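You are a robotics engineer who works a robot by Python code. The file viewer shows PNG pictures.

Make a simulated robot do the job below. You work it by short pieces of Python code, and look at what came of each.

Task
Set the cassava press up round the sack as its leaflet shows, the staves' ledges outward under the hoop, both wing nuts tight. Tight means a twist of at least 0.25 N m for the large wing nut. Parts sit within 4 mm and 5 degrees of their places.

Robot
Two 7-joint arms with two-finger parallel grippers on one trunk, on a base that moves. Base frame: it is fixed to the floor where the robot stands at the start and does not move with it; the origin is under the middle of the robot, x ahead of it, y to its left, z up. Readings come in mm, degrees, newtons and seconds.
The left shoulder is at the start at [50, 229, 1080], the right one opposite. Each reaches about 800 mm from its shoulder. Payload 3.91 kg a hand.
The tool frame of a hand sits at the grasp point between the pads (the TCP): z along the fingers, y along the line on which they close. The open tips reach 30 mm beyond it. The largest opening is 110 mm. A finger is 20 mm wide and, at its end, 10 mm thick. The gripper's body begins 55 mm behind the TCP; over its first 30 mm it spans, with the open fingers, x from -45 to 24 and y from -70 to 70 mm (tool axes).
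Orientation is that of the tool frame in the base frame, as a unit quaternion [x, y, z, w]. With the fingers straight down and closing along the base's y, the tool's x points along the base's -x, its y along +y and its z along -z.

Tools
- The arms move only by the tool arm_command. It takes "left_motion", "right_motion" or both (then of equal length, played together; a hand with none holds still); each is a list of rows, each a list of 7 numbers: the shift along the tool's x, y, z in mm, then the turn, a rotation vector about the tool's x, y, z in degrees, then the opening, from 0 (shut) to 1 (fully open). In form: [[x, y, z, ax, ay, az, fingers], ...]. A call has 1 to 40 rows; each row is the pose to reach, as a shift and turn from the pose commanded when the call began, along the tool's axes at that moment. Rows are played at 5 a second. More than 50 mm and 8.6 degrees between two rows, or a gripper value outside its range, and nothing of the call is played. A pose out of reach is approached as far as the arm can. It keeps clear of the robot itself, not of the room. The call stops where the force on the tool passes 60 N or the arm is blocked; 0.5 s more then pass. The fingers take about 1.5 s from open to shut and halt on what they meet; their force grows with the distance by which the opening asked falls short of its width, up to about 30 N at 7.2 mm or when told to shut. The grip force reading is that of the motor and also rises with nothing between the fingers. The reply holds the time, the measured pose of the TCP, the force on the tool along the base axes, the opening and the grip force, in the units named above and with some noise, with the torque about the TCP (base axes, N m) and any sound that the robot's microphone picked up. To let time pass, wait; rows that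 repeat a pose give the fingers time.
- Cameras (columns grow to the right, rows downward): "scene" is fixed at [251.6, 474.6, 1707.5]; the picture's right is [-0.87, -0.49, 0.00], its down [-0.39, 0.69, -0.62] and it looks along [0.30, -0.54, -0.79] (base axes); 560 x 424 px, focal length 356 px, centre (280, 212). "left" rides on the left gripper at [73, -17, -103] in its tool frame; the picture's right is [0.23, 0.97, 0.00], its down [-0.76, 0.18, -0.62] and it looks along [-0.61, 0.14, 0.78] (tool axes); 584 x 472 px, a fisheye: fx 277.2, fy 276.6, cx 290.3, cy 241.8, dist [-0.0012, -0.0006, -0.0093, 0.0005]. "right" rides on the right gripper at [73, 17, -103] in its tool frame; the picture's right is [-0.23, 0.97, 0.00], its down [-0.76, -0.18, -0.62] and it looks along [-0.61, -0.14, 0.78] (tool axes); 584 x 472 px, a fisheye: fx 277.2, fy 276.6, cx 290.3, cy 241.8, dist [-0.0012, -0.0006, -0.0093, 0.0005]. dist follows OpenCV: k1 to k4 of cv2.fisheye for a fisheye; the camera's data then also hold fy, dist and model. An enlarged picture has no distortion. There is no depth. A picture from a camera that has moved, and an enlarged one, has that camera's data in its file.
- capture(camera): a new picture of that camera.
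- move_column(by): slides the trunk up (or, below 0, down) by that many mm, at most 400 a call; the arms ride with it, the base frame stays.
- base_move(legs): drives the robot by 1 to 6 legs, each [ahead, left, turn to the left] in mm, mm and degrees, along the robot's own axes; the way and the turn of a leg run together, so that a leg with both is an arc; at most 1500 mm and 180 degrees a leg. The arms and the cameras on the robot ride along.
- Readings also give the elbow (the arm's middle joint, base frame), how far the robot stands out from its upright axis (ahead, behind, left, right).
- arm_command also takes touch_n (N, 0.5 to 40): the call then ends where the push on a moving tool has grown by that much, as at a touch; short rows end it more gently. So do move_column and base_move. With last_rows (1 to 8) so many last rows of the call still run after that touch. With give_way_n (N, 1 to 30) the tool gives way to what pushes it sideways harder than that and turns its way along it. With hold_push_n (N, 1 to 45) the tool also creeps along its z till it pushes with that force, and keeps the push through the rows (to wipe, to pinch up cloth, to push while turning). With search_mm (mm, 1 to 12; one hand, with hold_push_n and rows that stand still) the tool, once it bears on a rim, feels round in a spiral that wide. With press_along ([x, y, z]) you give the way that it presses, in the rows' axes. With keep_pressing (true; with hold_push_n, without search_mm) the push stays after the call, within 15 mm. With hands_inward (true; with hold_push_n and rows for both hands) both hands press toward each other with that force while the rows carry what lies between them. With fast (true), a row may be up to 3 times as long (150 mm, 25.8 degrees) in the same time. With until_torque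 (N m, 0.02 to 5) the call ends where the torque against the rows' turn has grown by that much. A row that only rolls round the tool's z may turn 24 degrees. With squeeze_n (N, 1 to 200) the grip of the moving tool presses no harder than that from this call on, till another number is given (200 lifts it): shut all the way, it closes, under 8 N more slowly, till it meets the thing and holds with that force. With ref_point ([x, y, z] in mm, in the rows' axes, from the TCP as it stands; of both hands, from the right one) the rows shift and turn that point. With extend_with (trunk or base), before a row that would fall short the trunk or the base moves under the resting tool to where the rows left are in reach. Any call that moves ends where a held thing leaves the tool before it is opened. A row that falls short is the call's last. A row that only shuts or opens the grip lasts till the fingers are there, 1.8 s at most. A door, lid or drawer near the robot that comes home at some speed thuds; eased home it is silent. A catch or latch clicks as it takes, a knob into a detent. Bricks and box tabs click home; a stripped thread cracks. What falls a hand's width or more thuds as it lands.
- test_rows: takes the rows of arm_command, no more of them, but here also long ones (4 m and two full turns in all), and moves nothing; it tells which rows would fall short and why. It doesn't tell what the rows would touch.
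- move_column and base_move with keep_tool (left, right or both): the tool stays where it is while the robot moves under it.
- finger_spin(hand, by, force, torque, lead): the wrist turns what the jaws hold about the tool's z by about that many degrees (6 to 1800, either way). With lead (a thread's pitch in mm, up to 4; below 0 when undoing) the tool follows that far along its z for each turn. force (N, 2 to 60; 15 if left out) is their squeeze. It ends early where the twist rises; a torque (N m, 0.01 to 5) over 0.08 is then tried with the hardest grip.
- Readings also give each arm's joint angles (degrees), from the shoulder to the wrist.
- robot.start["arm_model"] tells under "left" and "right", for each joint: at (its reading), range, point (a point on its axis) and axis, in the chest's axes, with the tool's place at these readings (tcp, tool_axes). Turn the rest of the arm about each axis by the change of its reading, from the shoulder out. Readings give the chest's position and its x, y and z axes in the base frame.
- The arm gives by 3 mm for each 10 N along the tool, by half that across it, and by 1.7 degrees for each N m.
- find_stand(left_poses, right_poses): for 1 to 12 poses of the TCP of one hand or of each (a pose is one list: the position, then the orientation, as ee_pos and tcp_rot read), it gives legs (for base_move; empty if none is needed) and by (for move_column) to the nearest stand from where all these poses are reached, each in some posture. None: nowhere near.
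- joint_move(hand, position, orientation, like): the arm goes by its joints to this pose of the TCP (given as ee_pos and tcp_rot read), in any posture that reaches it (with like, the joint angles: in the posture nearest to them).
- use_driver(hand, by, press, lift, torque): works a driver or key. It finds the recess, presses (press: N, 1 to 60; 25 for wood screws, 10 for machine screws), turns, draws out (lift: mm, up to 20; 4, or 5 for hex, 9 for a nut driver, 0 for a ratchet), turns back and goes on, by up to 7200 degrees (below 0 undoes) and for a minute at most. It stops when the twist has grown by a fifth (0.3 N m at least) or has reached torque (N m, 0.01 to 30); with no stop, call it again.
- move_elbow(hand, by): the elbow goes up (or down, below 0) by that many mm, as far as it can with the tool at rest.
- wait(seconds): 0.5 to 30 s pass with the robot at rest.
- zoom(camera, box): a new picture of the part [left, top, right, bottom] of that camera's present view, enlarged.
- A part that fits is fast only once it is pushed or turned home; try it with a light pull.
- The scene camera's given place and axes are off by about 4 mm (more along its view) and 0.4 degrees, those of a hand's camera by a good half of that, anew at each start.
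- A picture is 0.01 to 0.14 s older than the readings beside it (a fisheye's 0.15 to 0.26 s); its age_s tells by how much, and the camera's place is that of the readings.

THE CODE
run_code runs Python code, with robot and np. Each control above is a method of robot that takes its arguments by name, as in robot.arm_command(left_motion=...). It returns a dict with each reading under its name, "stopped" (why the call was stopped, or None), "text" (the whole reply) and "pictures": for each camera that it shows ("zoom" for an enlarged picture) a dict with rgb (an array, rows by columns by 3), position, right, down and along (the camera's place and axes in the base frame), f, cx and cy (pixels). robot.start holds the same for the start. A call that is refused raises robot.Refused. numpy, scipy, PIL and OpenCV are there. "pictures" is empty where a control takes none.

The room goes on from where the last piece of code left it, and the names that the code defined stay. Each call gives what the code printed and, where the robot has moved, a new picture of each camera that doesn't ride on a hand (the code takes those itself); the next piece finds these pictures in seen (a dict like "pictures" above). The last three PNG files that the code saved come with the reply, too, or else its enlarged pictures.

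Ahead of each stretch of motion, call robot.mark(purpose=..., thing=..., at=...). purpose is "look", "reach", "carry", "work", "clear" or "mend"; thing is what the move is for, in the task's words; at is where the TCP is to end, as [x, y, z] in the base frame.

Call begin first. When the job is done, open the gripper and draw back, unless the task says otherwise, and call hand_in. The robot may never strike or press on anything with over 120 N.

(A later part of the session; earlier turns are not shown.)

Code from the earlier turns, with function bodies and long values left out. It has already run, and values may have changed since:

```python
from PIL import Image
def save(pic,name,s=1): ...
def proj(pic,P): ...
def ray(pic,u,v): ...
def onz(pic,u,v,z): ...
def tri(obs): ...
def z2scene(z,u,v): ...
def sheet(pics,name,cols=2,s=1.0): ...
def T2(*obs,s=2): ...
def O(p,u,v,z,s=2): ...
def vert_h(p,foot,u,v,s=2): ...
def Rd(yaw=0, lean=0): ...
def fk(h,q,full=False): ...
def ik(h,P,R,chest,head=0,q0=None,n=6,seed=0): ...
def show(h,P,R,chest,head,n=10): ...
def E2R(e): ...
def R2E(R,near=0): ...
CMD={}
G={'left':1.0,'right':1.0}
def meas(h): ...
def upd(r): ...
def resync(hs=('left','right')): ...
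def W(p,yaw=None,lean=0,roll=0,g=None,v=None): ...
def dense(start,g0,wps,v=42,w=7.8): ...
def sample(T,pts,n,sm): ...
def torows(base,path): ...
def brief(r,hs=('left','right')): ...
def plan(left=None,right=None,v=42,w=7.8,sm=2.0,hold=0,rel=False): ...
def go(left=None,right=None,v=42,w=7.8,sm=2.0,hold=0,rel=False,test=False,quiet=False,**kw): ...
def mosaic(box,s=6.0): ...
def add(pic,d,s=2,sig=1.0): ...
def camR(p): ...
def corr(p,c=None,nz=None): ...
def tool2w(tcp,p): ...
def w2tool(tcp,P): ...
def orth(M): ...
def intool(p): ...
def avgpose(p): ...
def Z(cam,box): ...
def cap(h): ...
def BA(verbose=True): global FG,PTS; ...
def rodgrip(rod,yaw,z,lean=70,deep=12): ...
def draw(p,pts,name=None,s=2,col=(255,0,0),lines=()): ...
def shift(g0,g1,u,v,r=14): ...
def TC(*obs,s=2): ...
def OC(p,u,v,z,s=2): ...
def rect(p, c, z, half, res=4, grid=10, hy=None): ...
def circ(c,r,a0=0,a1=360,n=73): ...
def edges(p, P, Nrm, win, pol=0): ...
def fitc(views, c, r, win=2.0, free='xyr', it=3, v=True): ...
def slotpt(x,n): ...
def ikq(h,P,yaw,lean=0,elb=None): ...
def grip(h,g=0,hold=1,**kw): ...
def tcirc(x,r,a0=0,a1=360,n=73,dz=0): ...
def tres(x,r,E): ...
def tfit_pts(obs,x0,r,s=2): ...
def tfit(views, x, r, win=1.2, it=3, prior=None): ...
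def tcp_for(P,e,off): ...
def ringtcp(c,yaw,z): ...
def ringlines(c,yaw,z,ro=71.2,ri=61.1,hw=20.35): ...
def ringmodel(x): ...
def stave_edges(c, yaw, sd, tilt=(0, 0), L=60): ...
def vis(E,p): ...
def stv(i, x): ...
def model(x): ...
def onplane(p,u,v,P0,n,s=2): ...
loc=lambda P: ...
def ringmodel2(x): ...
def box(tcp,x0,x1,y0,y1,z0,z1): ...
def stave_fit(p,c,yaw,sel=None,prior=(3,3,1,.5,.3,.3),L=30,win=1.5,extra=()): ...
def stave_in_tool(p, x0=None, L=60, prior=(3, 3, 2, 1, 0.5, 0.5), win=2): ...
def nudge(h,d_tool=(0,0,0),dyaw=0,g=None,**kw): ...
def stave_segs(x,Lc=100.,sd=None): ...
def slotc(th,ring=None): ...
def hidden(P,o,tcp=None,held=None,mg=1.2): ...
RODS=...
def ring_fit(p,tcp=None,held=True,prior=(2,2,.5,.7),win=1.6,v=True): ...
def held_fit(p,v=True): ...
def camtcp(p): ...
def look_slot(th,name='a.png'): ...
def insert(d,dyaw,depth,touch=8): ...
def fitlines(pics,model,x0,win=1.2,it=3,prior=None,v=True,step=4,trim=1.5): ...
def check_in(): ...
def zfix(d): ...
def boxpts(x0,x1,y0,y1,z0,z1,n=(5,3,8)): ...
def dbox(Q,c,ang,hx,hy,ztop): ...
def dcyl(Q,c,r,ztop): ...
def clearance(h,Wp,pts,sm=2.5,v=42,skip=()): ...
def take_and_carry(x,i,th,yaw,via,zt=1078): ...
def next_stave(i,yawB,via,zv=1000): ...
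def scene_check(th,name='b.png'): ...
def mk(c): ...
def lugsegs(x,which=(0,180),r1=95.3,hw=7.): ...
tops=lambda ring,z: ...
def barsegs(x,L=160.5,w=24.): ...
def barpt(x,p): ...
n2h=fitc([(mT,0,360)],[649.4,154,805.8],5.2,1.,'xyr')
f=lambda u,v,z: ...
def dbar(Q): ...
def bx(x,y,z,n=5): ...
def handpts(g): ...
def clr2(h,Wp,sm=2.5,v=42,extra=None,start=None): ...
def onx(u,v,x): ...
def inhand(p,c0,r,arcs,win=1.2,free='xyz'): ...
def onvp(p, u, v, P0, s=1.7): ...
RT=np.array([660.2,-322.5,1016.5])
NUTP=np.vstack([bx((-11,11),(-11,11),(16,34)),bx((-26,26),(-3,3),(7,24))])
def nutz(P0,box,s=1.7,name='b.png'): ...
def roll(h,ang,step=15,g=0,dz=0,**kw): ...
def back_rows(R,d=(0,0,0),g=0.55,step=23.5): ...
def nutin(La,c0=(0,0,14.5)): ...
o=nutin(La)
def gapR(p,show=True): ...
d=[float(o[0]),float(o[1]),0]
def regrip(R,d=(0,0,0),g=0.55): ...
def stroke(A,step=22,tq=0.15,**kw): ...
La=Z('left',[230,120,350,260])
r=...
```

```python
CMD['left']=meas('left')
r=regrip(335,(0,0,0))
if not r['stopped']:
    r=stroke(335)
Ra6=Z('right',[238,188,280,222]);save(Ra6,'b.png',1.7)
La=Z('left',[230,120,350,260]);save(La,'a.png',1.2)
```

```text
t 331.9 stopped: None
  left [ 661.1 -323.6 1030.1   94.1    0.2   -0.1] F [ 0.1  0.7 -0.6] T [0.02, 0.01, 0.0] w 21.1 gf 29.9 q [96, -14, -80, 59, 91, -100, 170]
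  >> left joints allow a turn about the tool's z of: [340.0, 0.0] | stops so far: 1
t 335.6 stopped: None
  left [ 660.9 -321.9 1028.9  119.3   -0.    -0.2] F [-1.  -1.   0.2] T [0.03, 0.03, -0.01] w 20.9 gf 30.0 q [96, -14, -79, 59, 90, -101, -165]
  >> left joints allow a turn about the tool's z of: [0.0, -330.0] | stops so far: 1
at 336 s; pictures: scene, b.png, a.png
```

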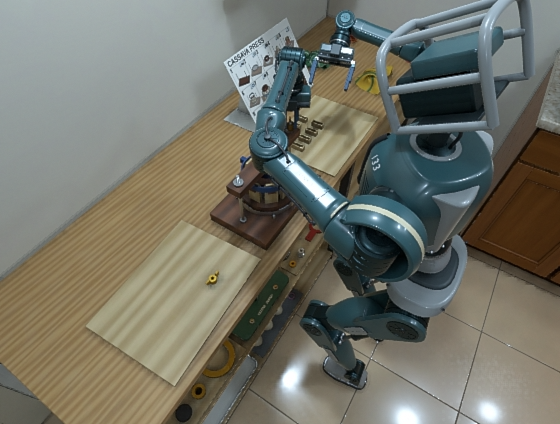

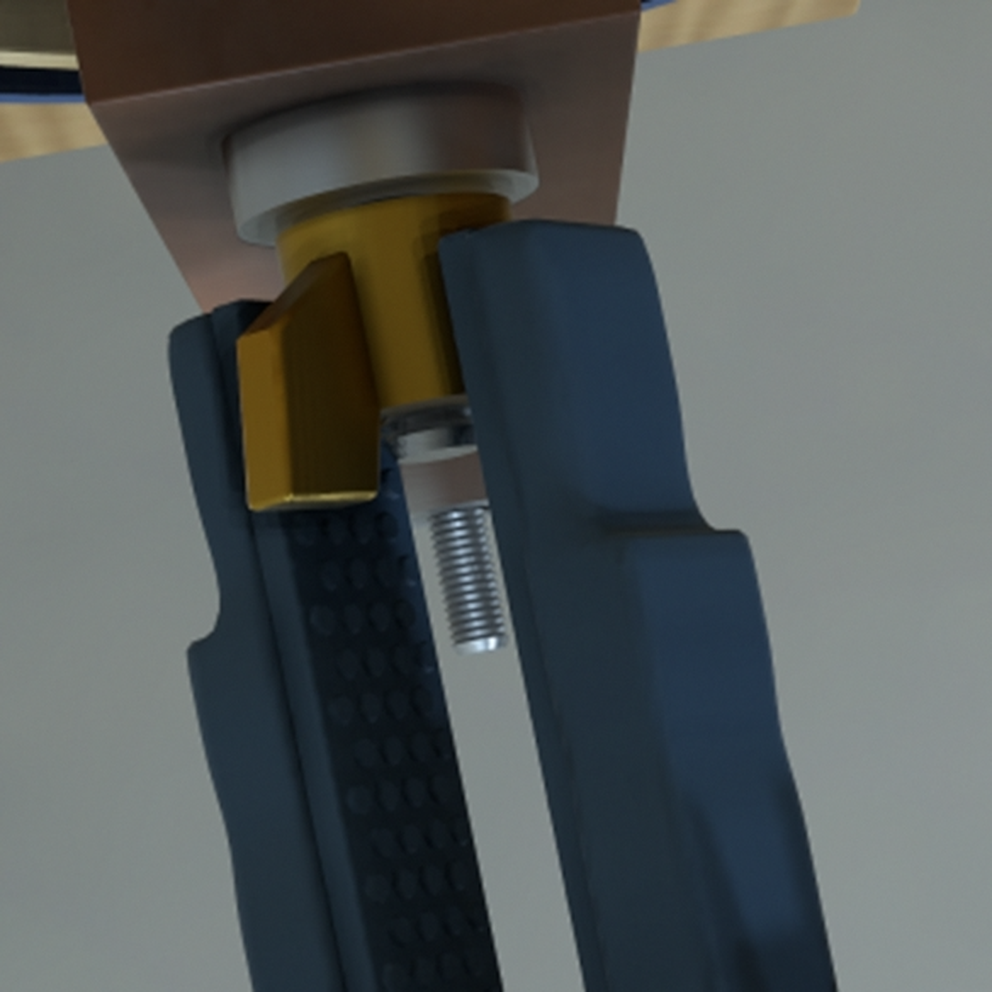

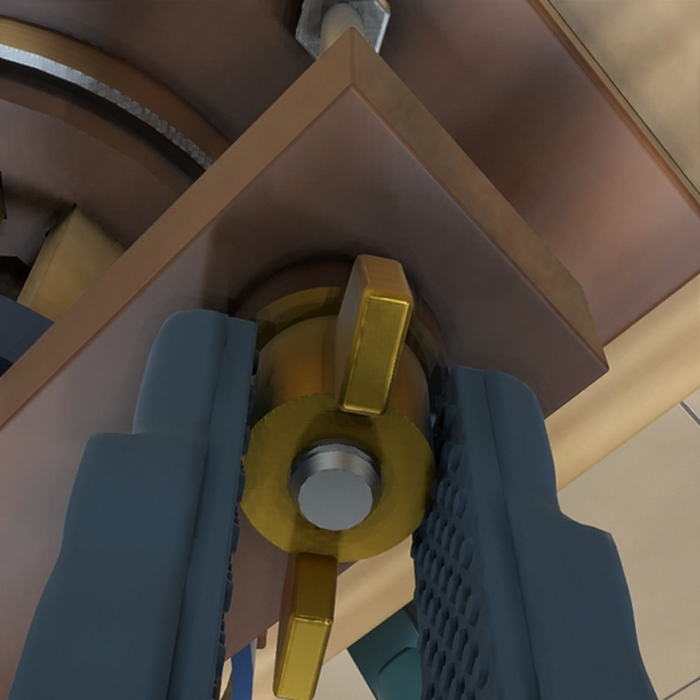

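```python
CMD['left']=meas('left');CMD['left'][3]=-240.7;CMD['left'][4:]=[0,-0.1];print(CMD['left'])
RN=CMD['left'].copy()
c=CMD['left'].copy()
robot.mark(purpose='clear',thing='wing nut',at=[c[0],c[1],1072])
r=grip('left',0.33,hold=0)
Wp=[W([c[0],c[1],1072],-240.7,v=20),W([648,-200,1082],-170),W([642,0,1082],-60),W([648.1,140,1020],30),W([648.1,153.9,930],76),W([648.1,153.9,852],80.8,v=30)]
b,p=plan(left=Wp,sm=2.5,v=42,w=20);print(len(p['left']),np.abs(np.diff(p['left'][:,3])).max())
b0=None
def clr3(Wp,extra=None,**kw):
    b,p=plan(left=Wp,**kw);path=np.vstack([np.r_[b['left'],G['left']],p['left']]);out=[]
    for a_,b_ in zip(path,path[1:]):
        m={}
        for s_ in(.25,.5,.75,1):
            e=a_+(b_-a_)*s_;P=handpts(e[6])
            if extra is not None: P=np.vstack([P,extra])
            Q=tool2w(e[:6],P);D={'rod%d'%i:dcyl(Q,r_,5,1017).min() for i,r_ in enumerate(RODS)}
            D['nutR']=dcyl(Q,RT,26,1021).min();D['bar']=dbar(Q).min()
            for k,d_ in D.items(): m[k]=min(m.get(k,999),round(float(d_)))
        out.append((b_[:4].round(0).tolist(),{k:v for k,v in m.items() if v<30}))
    for o_ in out:
        if o_[1]: print(o_)
clr3(Wp,sm=2.5,v=42,w=20)
go(left=Wp,sm=2.5,w=20,test=True)
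```

```text
[ 660.9 -321.9 1028.9 -240.7    0.    -0.1]
t 336.1 stopped: None
  left [ 660.9 -321.8 1028.9 -240.7   -0.    -0.2] F [-0.1  0.3 -0.3] T [0.02, 0.0, 0.0] w 36.0 gf 0.1 q [96, -14, -79, 59, 90, -101, -165]
  >> left joints allow a turn about the tool's z of: [0.0, -330.0] | stops so far: 1
24 19.241666666666703
([661.0, -322.0, 1032.0, -241.0], {'rod1': 13, 'nutR': -9, 'bar': 14})
([661.0, -322.0, 1044.0, -241.0], {'rod1': 13, 'nutR': -9, 'bar': 19})
([661.0, -319.0, 1060.0, -239.0], {'rod1': 12, 'nutR': -4})
([659.0, -303.0, 1071.0, -230.0], {'rod1': 18, 'nutR': 11})
([656.0, -273.0, 1076.0, -213.0], {'rod1': 25, 'nutR': 20})
([652.0, -240.0, 1079.0, -193.0], {'nutR': 25})
24 rows: every row is in reach
at 336 s; pictures: scene
```

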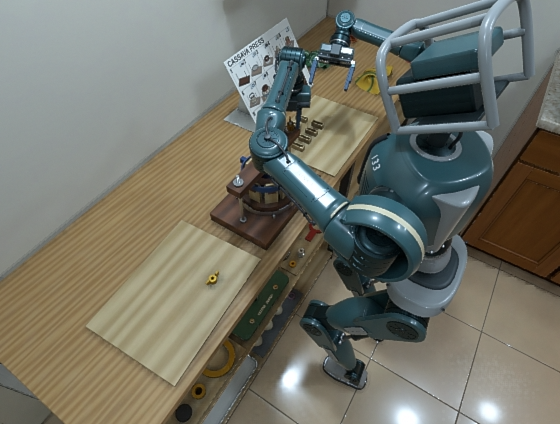

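```python
robot.mark(purpose='reach',thing='wing nut',at=[648.1,153.9,821.5])
r=go(left=Wp,sm=2.5,w=20,hold=2,fast=True)
La=Z('left',[210,110,370,270]);draw(La,[n2h[:3]],'a.png',1.6,lines=[circ([n2h[0],n2h[1],806],11)])
Rb=Z('right',[215,155,305,245]);save(Rb,'b.png',1.5)
T=camtcp(La);print(T.round(2))
a=fitc([(La,0,360)],[n2h[0],n2h[1],806],5.38,2.5,'xy');y0=T[3]
b=fitc([(La,y0+30,y0+150),(La,y0+210,y0+330)],a[:3],11,1.0,'xyz');b=fitc([(La,y0+30,y0+150),(La,y0+210,y0+330)],b[:3],11,0.6,'xyz');rel=w2tool(T,b[:3]);print(rel)
```

```text
t 341.4 stopped: None
  left [649.  153.9 850.4  80.6   0.1   0.1] F [-0.5  0.  -0.9] T [-0.01, 0.02, -0.01] w 36.0 gf 0.1 q [87, 67, -103, 107, 84, -75, 124]
  >> left joints allow a turn about the tool's z of: [290.0, -40.0] | stops so far: 1
[650.  153.3 850.4  80.6   0.    0.1]
circle [648.2, 153.61, 806.0, 5.38] n 90 med 0.03
circle [648.15, 154.19, 804.92, 11.0] n 58 med 0.02
circle [648.15, 154.19, 804.91, 11.0] n 56 med 0.01
[-0.6  1.9 45.5]
at 341 s; pictures: scene, a.png, b.png
```

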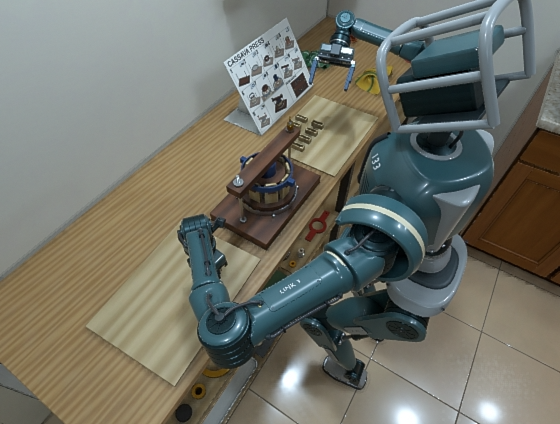

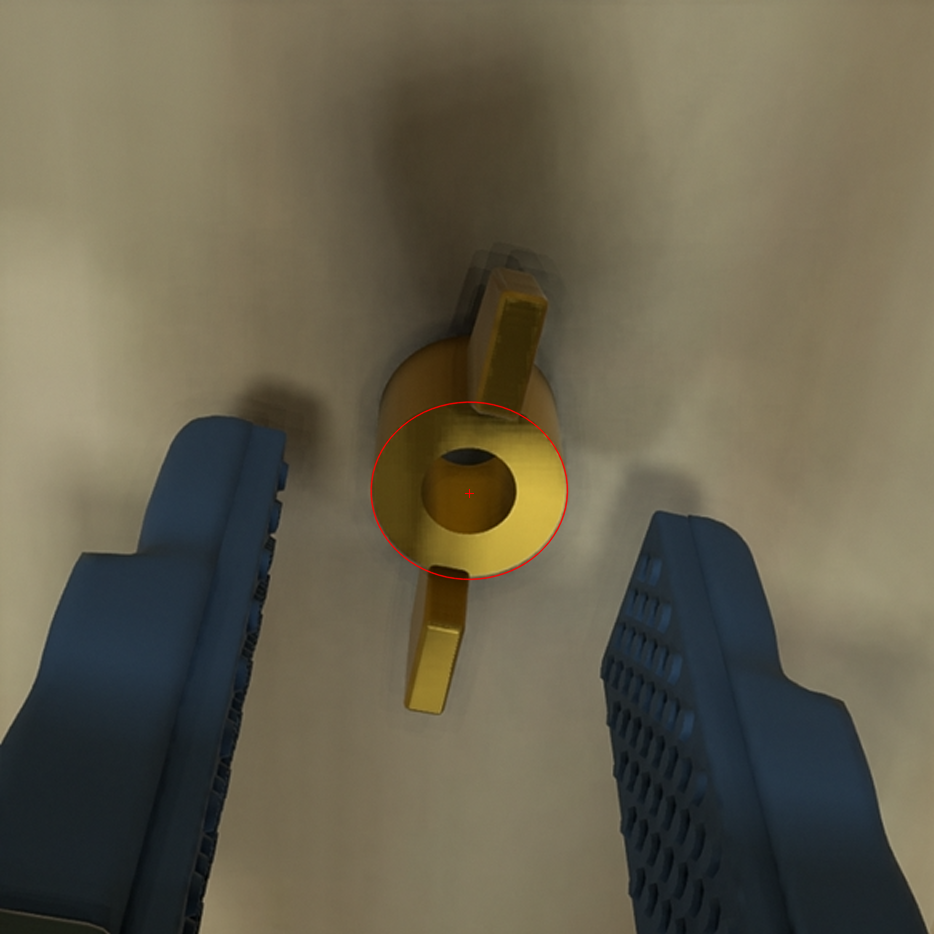

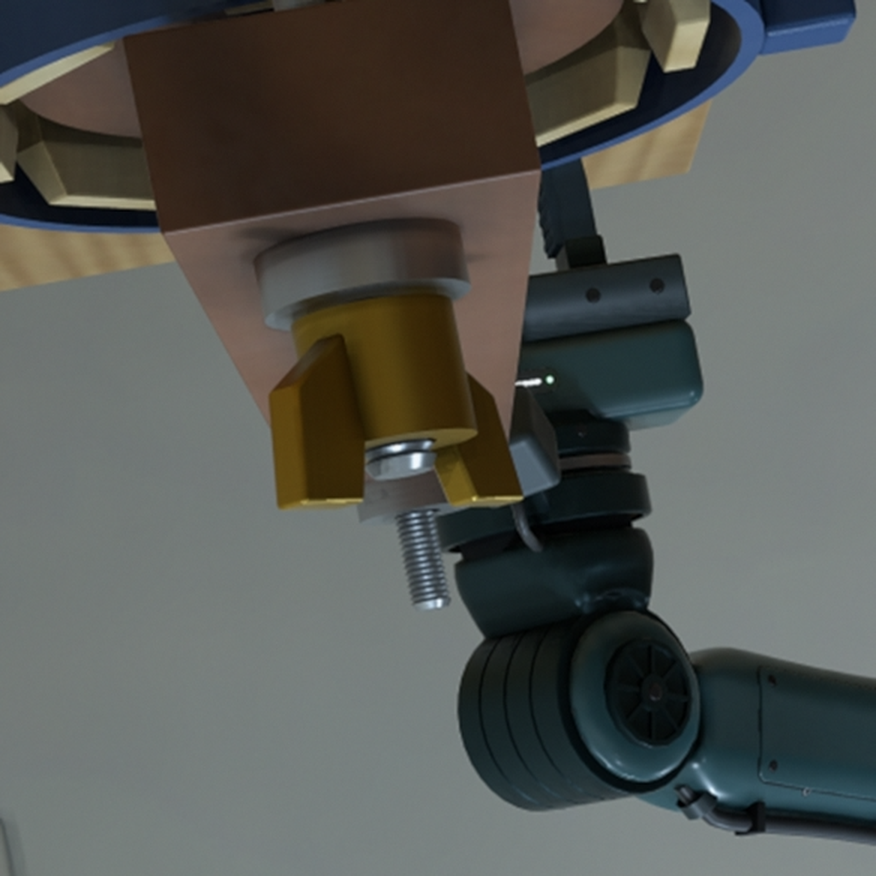

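```python
r=nudge('left',(-0.5,1.6,29.8),g=0.3,v=12,sm=1.5,touch_n=3)
if not r['stopped']:
    r=grip('left',0,hold=2)
Lb=Z('left',[225,140,355,270]);T=camtcp(Lb)
y0=CMD['left'][3]
o,a=inhand(Lb,[0,0,15.3],5.38,[(0,360)],1.8,'xy');print(o)
for wn in (1.0,0.6):
    o,a=inhand(Lb,o,11.0,[(y0+20,y0+55),(y0-55,y0-20),(y0+125,y0+160),(y0+200,y0+235)],wn,'xyz');print('outer',o,a)
oh,ah=inhand(Lb,o,5.38,[(0,360)],0.6,'xyr');print('hole',oh,ah)
draw(Lb,[],'a.png',1.4,lines=[circ(a[:3],11),circ(a[:3]-[0,0,17.6],11),circ(ah[:3],ah[3])])
ON=np.array([o[0],o[1],o[2]+17.8])
LT=np.array([676.9,-52.6,1016.6])
e=[100,0,0]
Pt=tcp_for(LT+[0,0,5],e,ON);print(Pt)
c=CMD['left'].copy()
Wp=[W([c[0],c[1],890],82,v=30),W([c[0]+5,c[1]-20,1015],88),W([Pt[0]-5,Pt[1]+80,1076],95),W([Pt[0],Pt[1],1073],99,v=28),W(Pt,100,v=12)]
clr3(Wp,extra=NUTP,sm=2.5)
go(left=Wp,sm=2.5,test=True)
```

```text
t 343.1 stopped: None
  left [649.7 154.8 820.6  80.6   0.1   0.2] F [-0.1 -1.   0.1] T [0.01, 0.02, 0.0] w 33.3 gf 0.1 q [83, 66, -104, 106, 81, -71, 124]
  >> left joints allow a turn about the tool's z of: [290.0, -40.0] | stops so far: 1
t 344.3 stopped: None
  left [648.1 154.  822.8  80.6   0.1   0.2] F [-0.4 -0.1 -0.4] T [0.02, 0.01, 0.04] w 20.9 gf 29.8 q [83, 66, -104, 106, 82, -72, 124]
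  >> left joints allow a turn about the tool's z of: [290.0, -40.0] | stops so far: 1
[ 1.  -0.1 15.3]
outer [ 0.7 -0.  15.8] [647.9 153.2 806.2  11. ]
outer [ 0.8 -0.  15.8] [647.9 153.2 806.2  11. ]
hole [ 0.7 -0.  15.8] [647.9 153.2 806.2   5.4]
[ 676.8  -51.9 1055.2]
([675.0, -23.0, 1074.0, 98.0], {'rod0': 27})
([676.0, -43.0, 1070.0, 99.0], {'rod0': 19})
([677.0, -51.0, 1063.0, 100.0], {'rod0': 12})
([677.0, -52.0, 1057.0, 100.0], {'rod0': 6})
([677.0, -52.0, 1055.0, 100.0], {'rod0': 4})
16 rows: every row is in reach
at 344 s; pictures: scene, a.png
```

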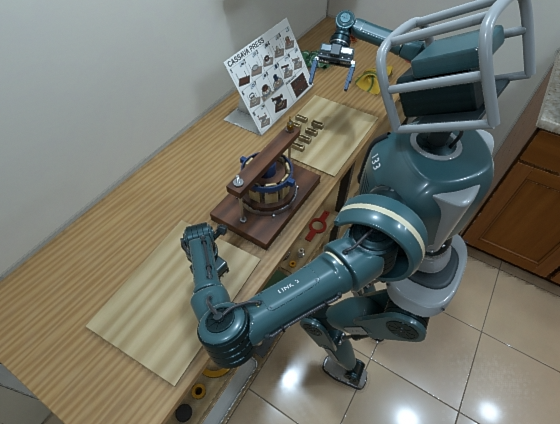

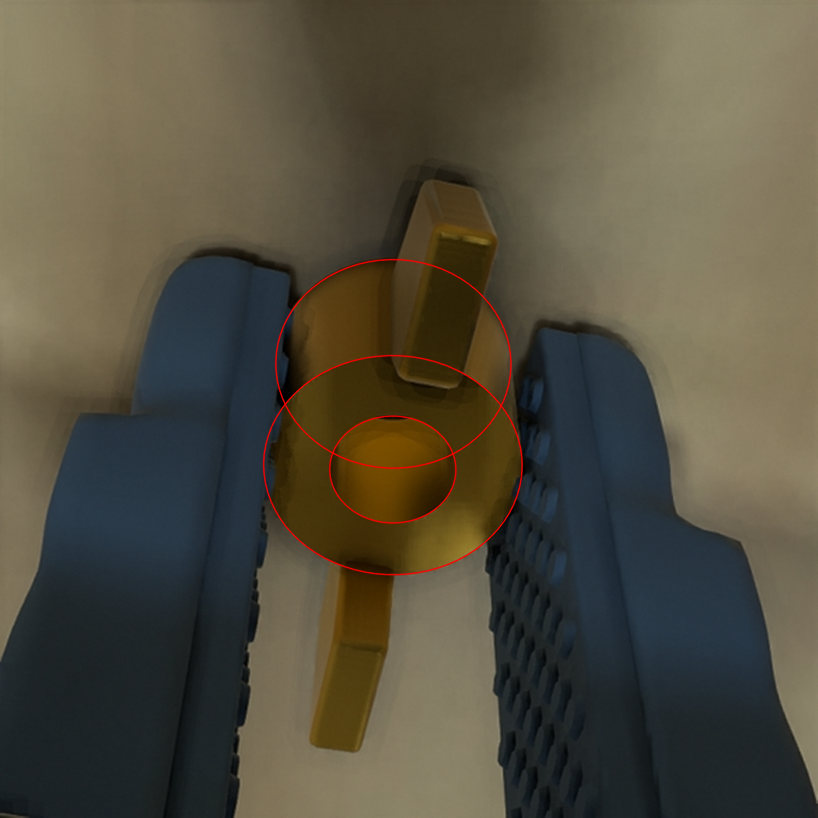

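```python
robot.mark(purpose='carry',thing='wing nut',at=[float(Pt[0]),float(Pt[1]),1035])
r=go(left=Wp,sm=2.5,hold=2)
La=Z('left',[230,110,350,250]);draw(La,[LT],'a.png',1.5,lines=[circ(LT,5),circ(LT-[0,0,23.6],14)])
Ra=Z('right',[240,205,284,249]);save(Ra,'b.png',1.7)
y0=100
o,a=inhand(La,[0.75,0,15.8],11.0,[(y0+20,y0+55),(y0-55,y0-20),(y0+125,y0+160),(y0+200,y0+235)],0.8,'xyz');print('nut top',o,a)
wa=fitc([(La,y0+110,y0+250)],LT-[0,0,23.6],14.0,2.0,'xy');wa=fitc([(La,y0+110,y0+250)],wa[:3],14.0,0.8,'xyz');wa=fitc([(La,y0+110,y0+250)],wa[:3],14.0,0.5,'xyz');print('washer - nut',wa[:3]-a[:3])
```

```text
t 348.0 stopped: None
  left [ 678.9  -52.1 1054.2   99.7   -0.3    0. ] F [-0.2  0.7 -0.4] T [0.0, 0.01, -0.01] w 20.9 gf 29.7 q [107, 35, -93, 98, 105, -95, 165]
  >> left joints allow a turn about the tool's z of: [340.0, -10.0] | stops so far: 1
nut top [ 0.5  0.  16.2] [ 679.   -52.7 1038.    11. ]
circle [677.35, -53.33, 993.0, 14.0] n 35 med 0.01
circle [677.36, -53.34, 993.04, 14.0] n 35 med 0.01
circle [677.36, -53.34, 993.05, 14.0] n 35 med 0.01
washer - nut [ -1.6  -0.7 -44.9]
at 348 s; pictures: scene, a.png, b.png
```

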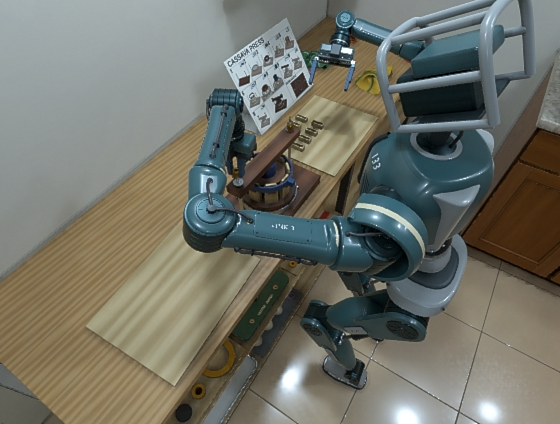

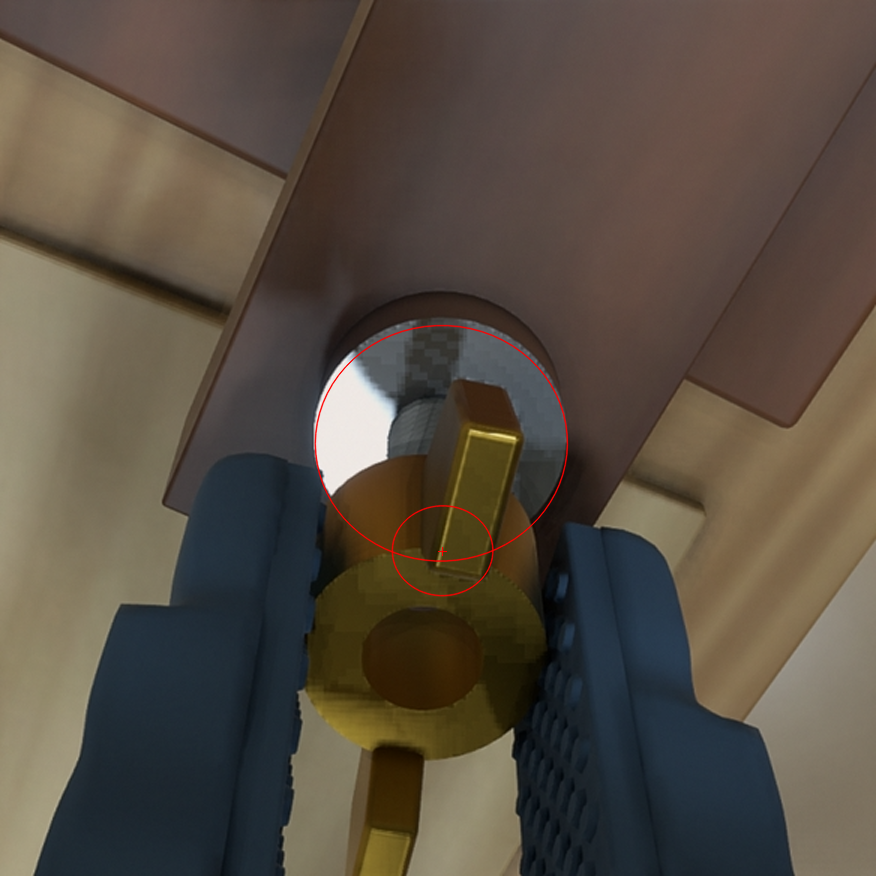

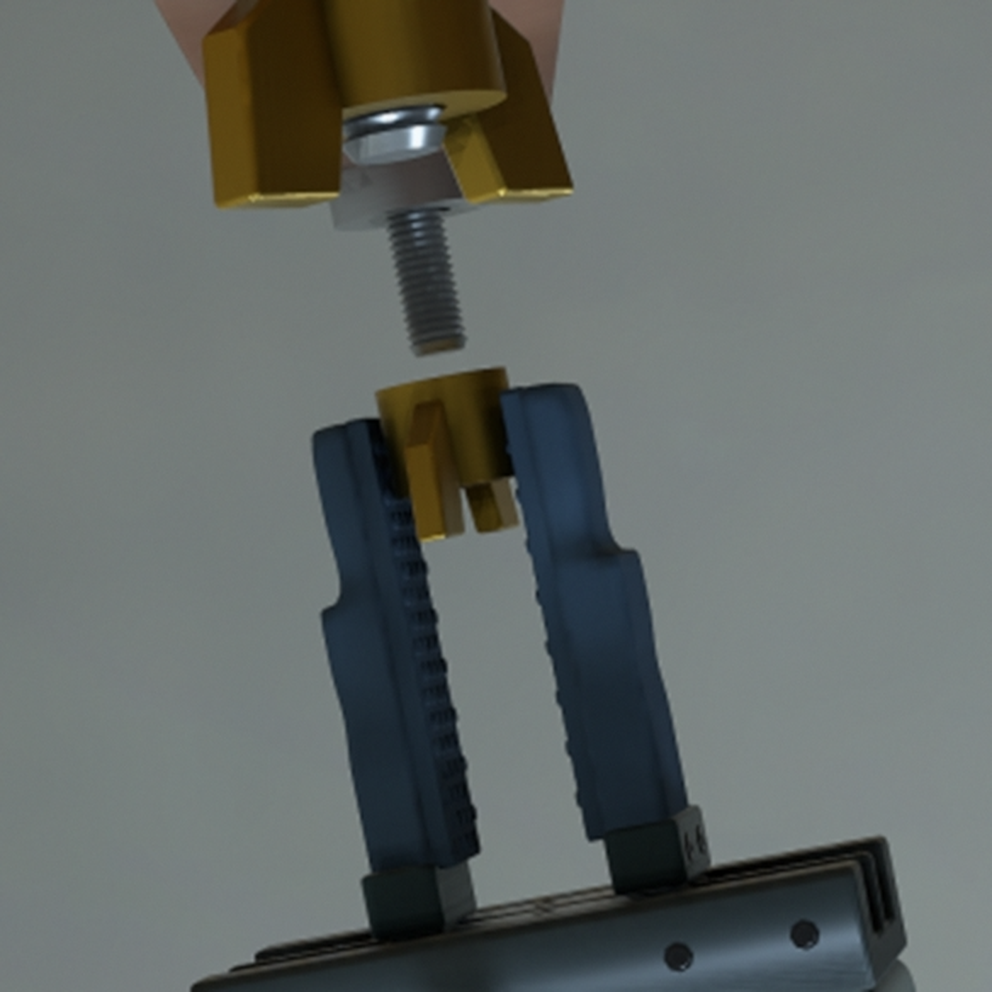

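```python
for nm,uv in dict(rl0=(388,226),rr0=(444,217),rl1=(409,347),rr1=(466,338),tipc=(439,352),nlb=(376,391),nrb=(506,368),wl=(335,224)).items():
    b,t=onvp(Ra,*uv,LT);print(nm,b.round(2))
print(t)
for nm,uv in dict(l=(388,450),l2=(387,462)).items():
    b,t2=onvp(La,*uv,a[:3],s=1.5);print(nm,b.round(2))
print(t2)
Lz=Z('left',[262,150,312,200]);draw(Lz,[],'a.png',1.5,lines=[circ(wa[:3],5.55),circ(wa[:3],5.0)])
```

```text
rl0 [  4.7 994.3]
rr0 [ -4.6 994.5]
rl1 [   5.1 1014.4]
rr1 [  -4.3 1014.7]
tipc [   0.5 1016.1]
nlb [  11.8 1020.5]
nrb [  -9.8 1020.7]
wl [ 13.1 992.4]
[ 1.  -0.1  0. ]
l [  4.  995.1]
l2 [  4.  998.1]
[0.9 0.4 0. ]
at 348 s; pictures: a.png
```

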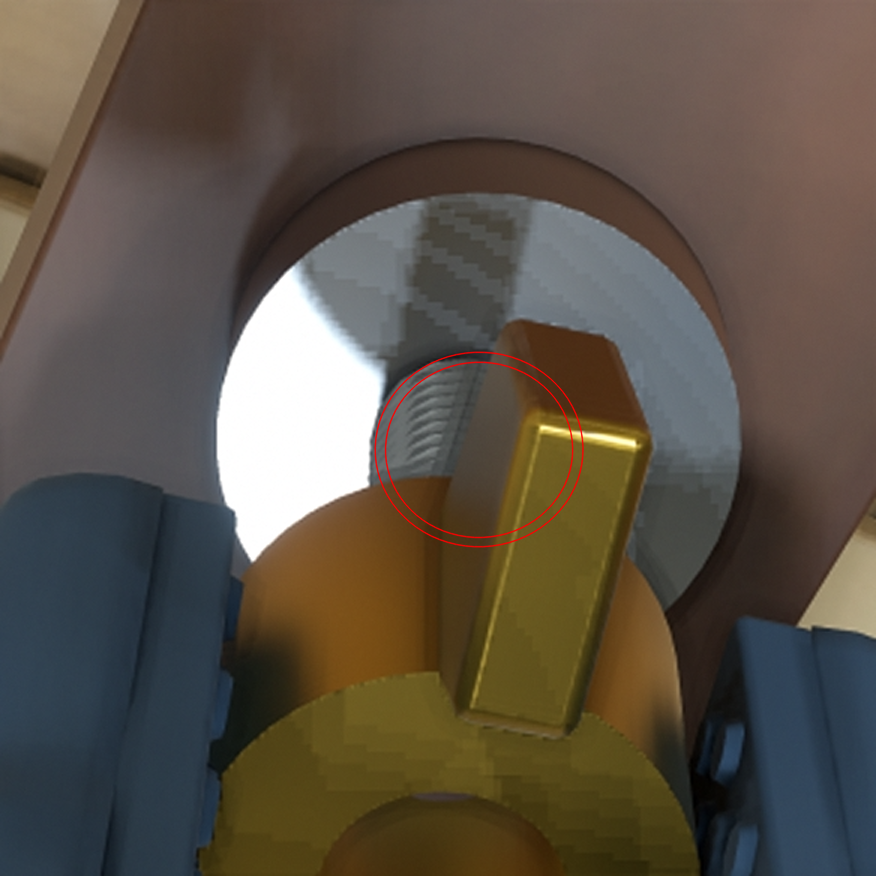

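```python
c=CMD['left'].copy();P=c[:3]+[-0.7,-0.55,0]
r=go(left=[W(P-[0,0,2.5],100,v=2),W(P-[0,0,7],100,v=1.2),W(P-[0,0,18],100,v=3),W(P-[0,0,25],100,v=1.2)],sm=1,touch_n=5)
Ra=Z('right',[240,200,284,244]);save(Ra,'b.png',1.5)
La=Z('left',[230,110,350,250]);save(La,'a.png',1.2)
def gapL(La,c0):
    y0=camtcp(La)[3]
    o,a=inhand(La,c0,11.0,[(y0+20,y0+55),(y0-55,y0-20),(y0+125,y0+160),(y0+200,y0+235)],0.8,'xyz');print('nut top',o,a)
    w_=fitc([(La,y0+120,y0+240)],[wa[0],wa[1],993],14.0,2.0,'xy',v=False);w_=fitc([(La,y0+120,y0+240)],w_[:3],14.0,0.8,'xyz',v=False);print('washer - nut',w_[:3]-a[:3])
gapL(La,[0.6,0,16])
```

```text
t 351.8 stopped: stopped in row 16 (left hand): the force on the tool changed by as much as was asked; the commanded pose now lies on the row's line, as far along as the tool got
  left [ 678.4  -52.8 1034.9   99.7   -0.3    0. ] F [-0.6 -0.3 -0.1] T [0.05, 0.02, 0.03] w 20.9 gf 29.9 q [105, 35, -94, 99, 103, -93, 166]
  >> left joints allow a turn about the tool's z of: [340.0, -10.0] | stops so far: 1 | stopped in row 16 (left hand): the force on the tool changed by as much as was asked; the commanded pose now lies on the row's line, as far along as the tool got
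nut top [ 0.7 -0.  15.9] [ 678.   -52.9 1018.1   11. ]
washer - nut [ -0.6  -0.6 -22. ]
at 352 s; pictures: scene, b.png, a.png
```

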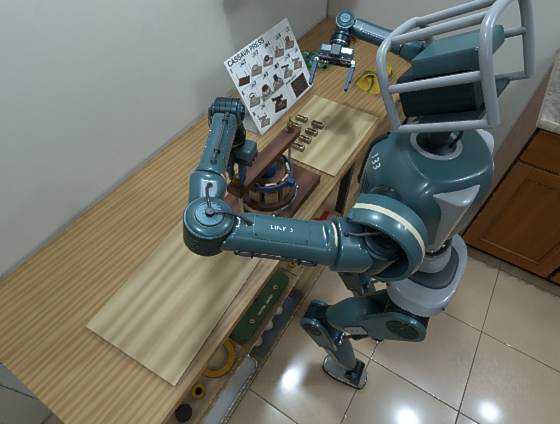

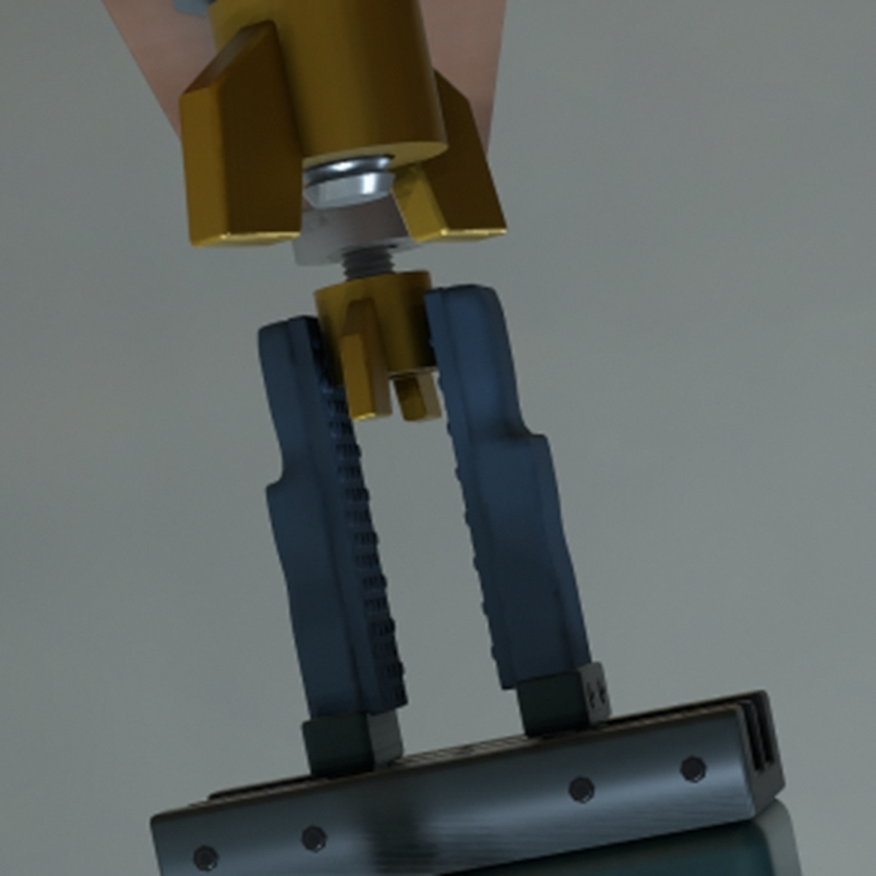

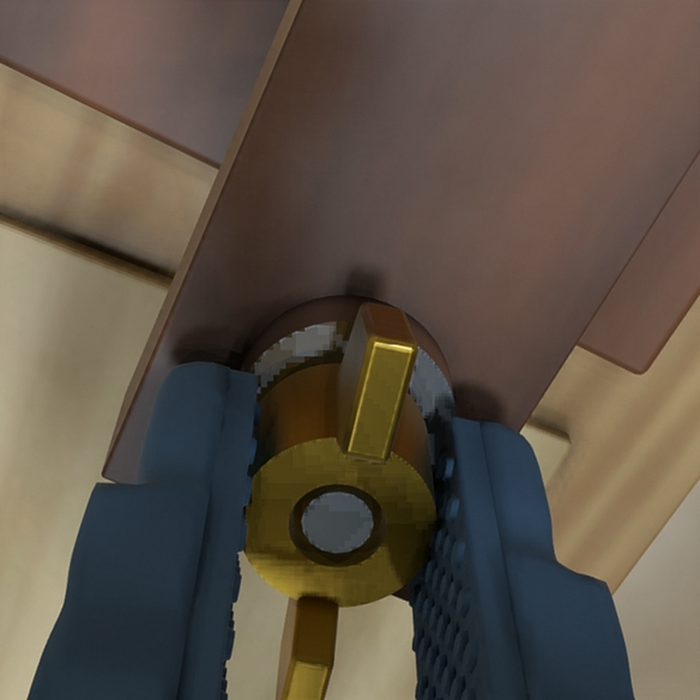

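```python
RL0=Z('right',[245,210,275,235])
robot.mark(purpose='work',thing='wing nut',at=[677.5,-52.8,1033])
r=roll('left',334,16,hold_push_n=4,ref_point=[0.7,0,0],until_torque=0.2)
brief(r,['left']);CMD['left']=meas('left')
RL1=Z('right',[245,210,275,235])
im=np.hstack([RL0['rgb'],RL1['rgb']]);Image.fromarray(im).resize((im.shape[1]*3//2,im.shape[0]*3//2),Image.LANCZOS).save('b.png')
La=Z('left',[230,120,350,260]);save(La,'a.png',1.2)
```

```text
t 356.5 stopped: None
  left [ 676.6  -53.3 1032.2  125.8   -0.2   -0.1] F [1.5 1.3 3.4] T [-0.02, 0.01, 0.01] w 20.9 gf 30.6 q [89, 34, -73, 100, 92, -106, -166]
  >> left joints allow a turn about the tool's z of: [0.0, -340.0] | stops so far: 1
at 356 s; pictures: scene, b.png, a.png
```

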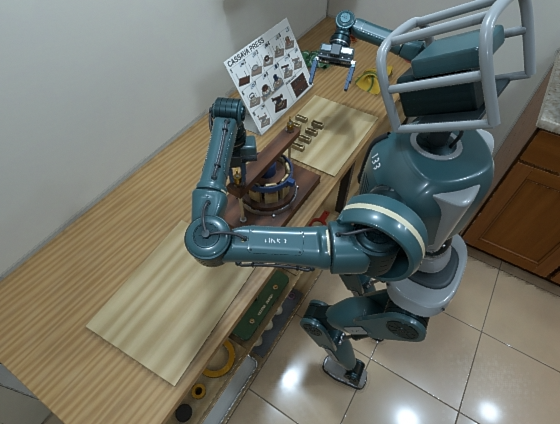

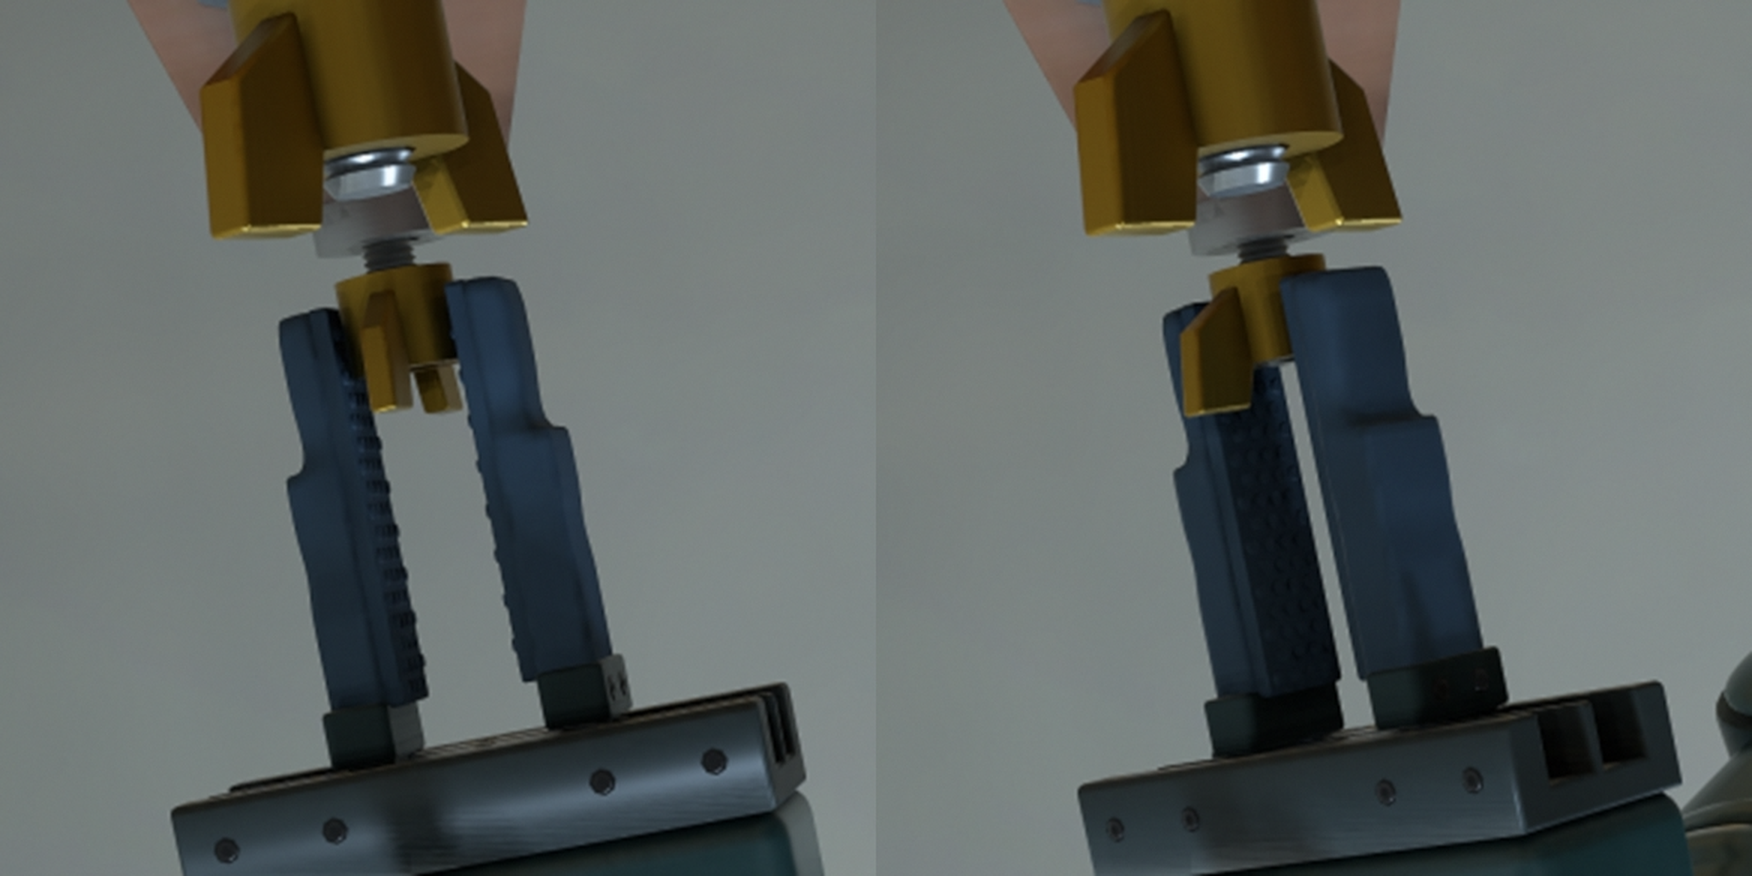

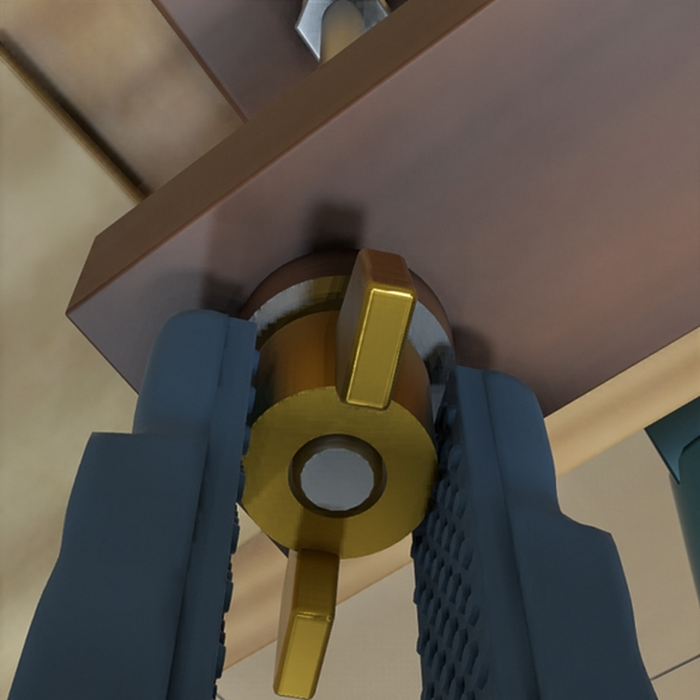

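```python
robot.mark(purpose='work',thing='wing nut',at=[677.3,-52.8,1029.5])
d=np.array([0.7,0,-1.3])+E2R(CMD['left'][3:]).inv().apply([0.2,0.2,0])
r=regrip(335,d)
if not r['stopped']: r=stroke(335)
if not r['stopped']: r=regrip(235)
if not r['stopped']: r=stroke(235)
CMD['left']=meas('left')
RL2=Z('right',[245,210,275,235]);save(RL2,'b.png',1.5)
La=Z('left',[230,120,350,260]);save(La,'a.png',1.2)
```

```text
t 361.6 stopped: None
  left [ 678.7  -54.1 1031.5  101.    -0.1    0.1] F [-0.5  0.2  0.1] T [0.0, -0.01, 0.0] w 19.7 gf 30.3 q [101, 35, -88, 99, 100, -96, 168]
  >> left joints allow a turn about the tool's z of: [340.0, 0.0] | stops so far: 1
t 365.4 stopped: None
  left [ 678.4  -53.7 1029.2  126.    -0.1    0.2] F [-0.6  0.2 -0.7] T [-0.02, 0.0, 0.01] w 19.6 gf 29.9 q [92, 34, -76, 99, 94, -104, -166]
  >> left joints allow a turn about the tool's z of: [0.0, -340.0] | stops so far: 1
t 369.7 stopped: None
  left [ 677.8  -54.6 1030.2    0.8    0.2    0.2] F [0.8 1.9 0.1] T [0.0, -0.05, 0.0] w 20.7 gf 30.3 q [97, 35, -84, 100, 97, -99, 69]
  >> left joints allow a turn about the tool's z of: [240.0, -100.0] | stops so far: 1
t 372.3 stopped: None
  left [ 677.8  -52.9 1028.1  125.7   -0.1   -0.1] F [-0.4 -0.5 -0.2] T [-0.02, 0.04, 0.05] w 19.6 gf 29.7 q [92, 34, -77, 99, 94, -104, -166]
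  >> left joints allow a turn about the tool's z of: [0.0, -340.0] | stops so far: 1
at 372 s; pictures: scene, b.png, a.png
```

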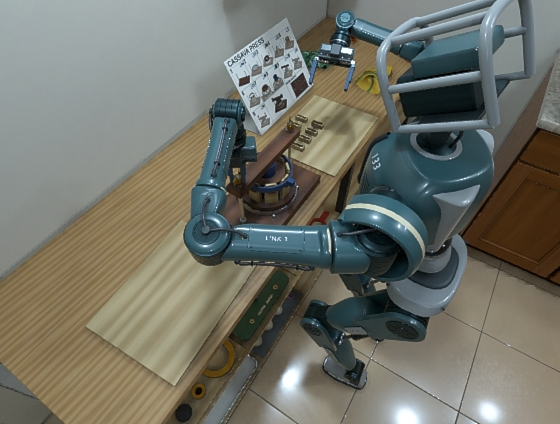

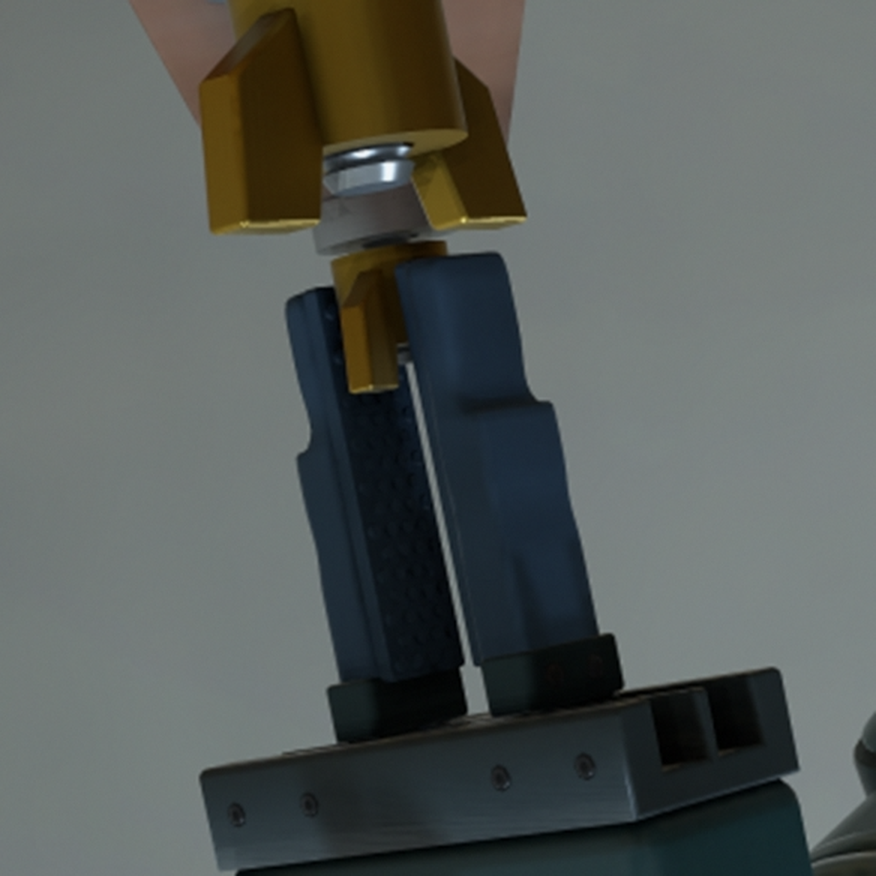

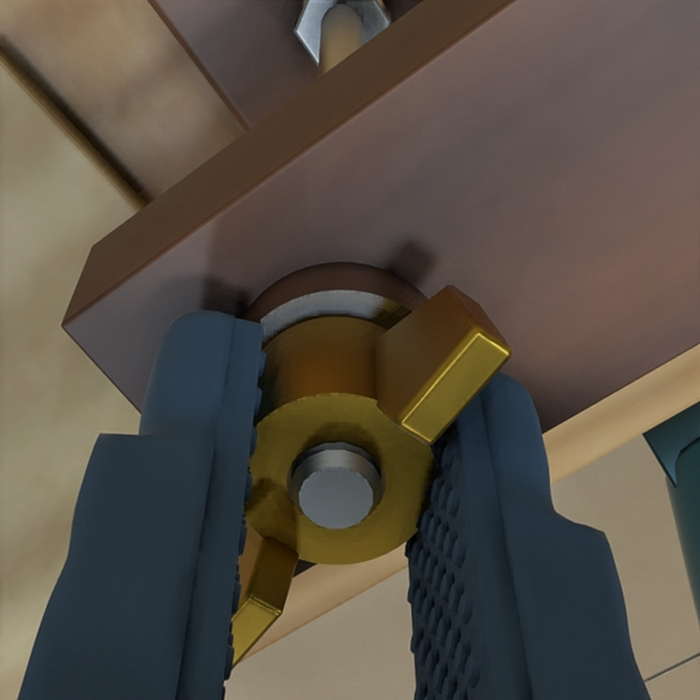

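```python
r=regrip(335,(0,0,-0.5))
if not r['stopped']: r=stroke(335)
CMD['left']=meas('left')
RL3=Z('right',[238,188,280,228]);save(RL3,'b.png',1.7)
La=Z('left',[230,120,350,260]);save(La,'a.png',1.2)
```

```text
t 377.7 stopped: None
  left [ 678.1  -53.4 1029.6  101.    -0.1    0.1] F [ 0.6 -0.7 -0.2] T [0.0, 0.02, 0.04] w 21.1 gf 30.2 q [100, 35, -88, 99, 100, -96, 168]
  >> left joints allow a turn about the tool's z of: [340.0, 0.0] | stops so far: 1
t 381.3 stopped: None
  left [ 677.9  -52.7 1027.4  125.7   -0.2    0. ] F [ 1.3  0.7 -1. ] T [0.04, 0.04, 0.01] w 21.1 gf 30.1 q [92, 34, -77, 99, 94, -103, -166]
  >> left joints allow a turn about the tool's z of: [0.0, -340.0] | stops so far: 1
at 381 s; pictures: scene, b.png, a.png
```

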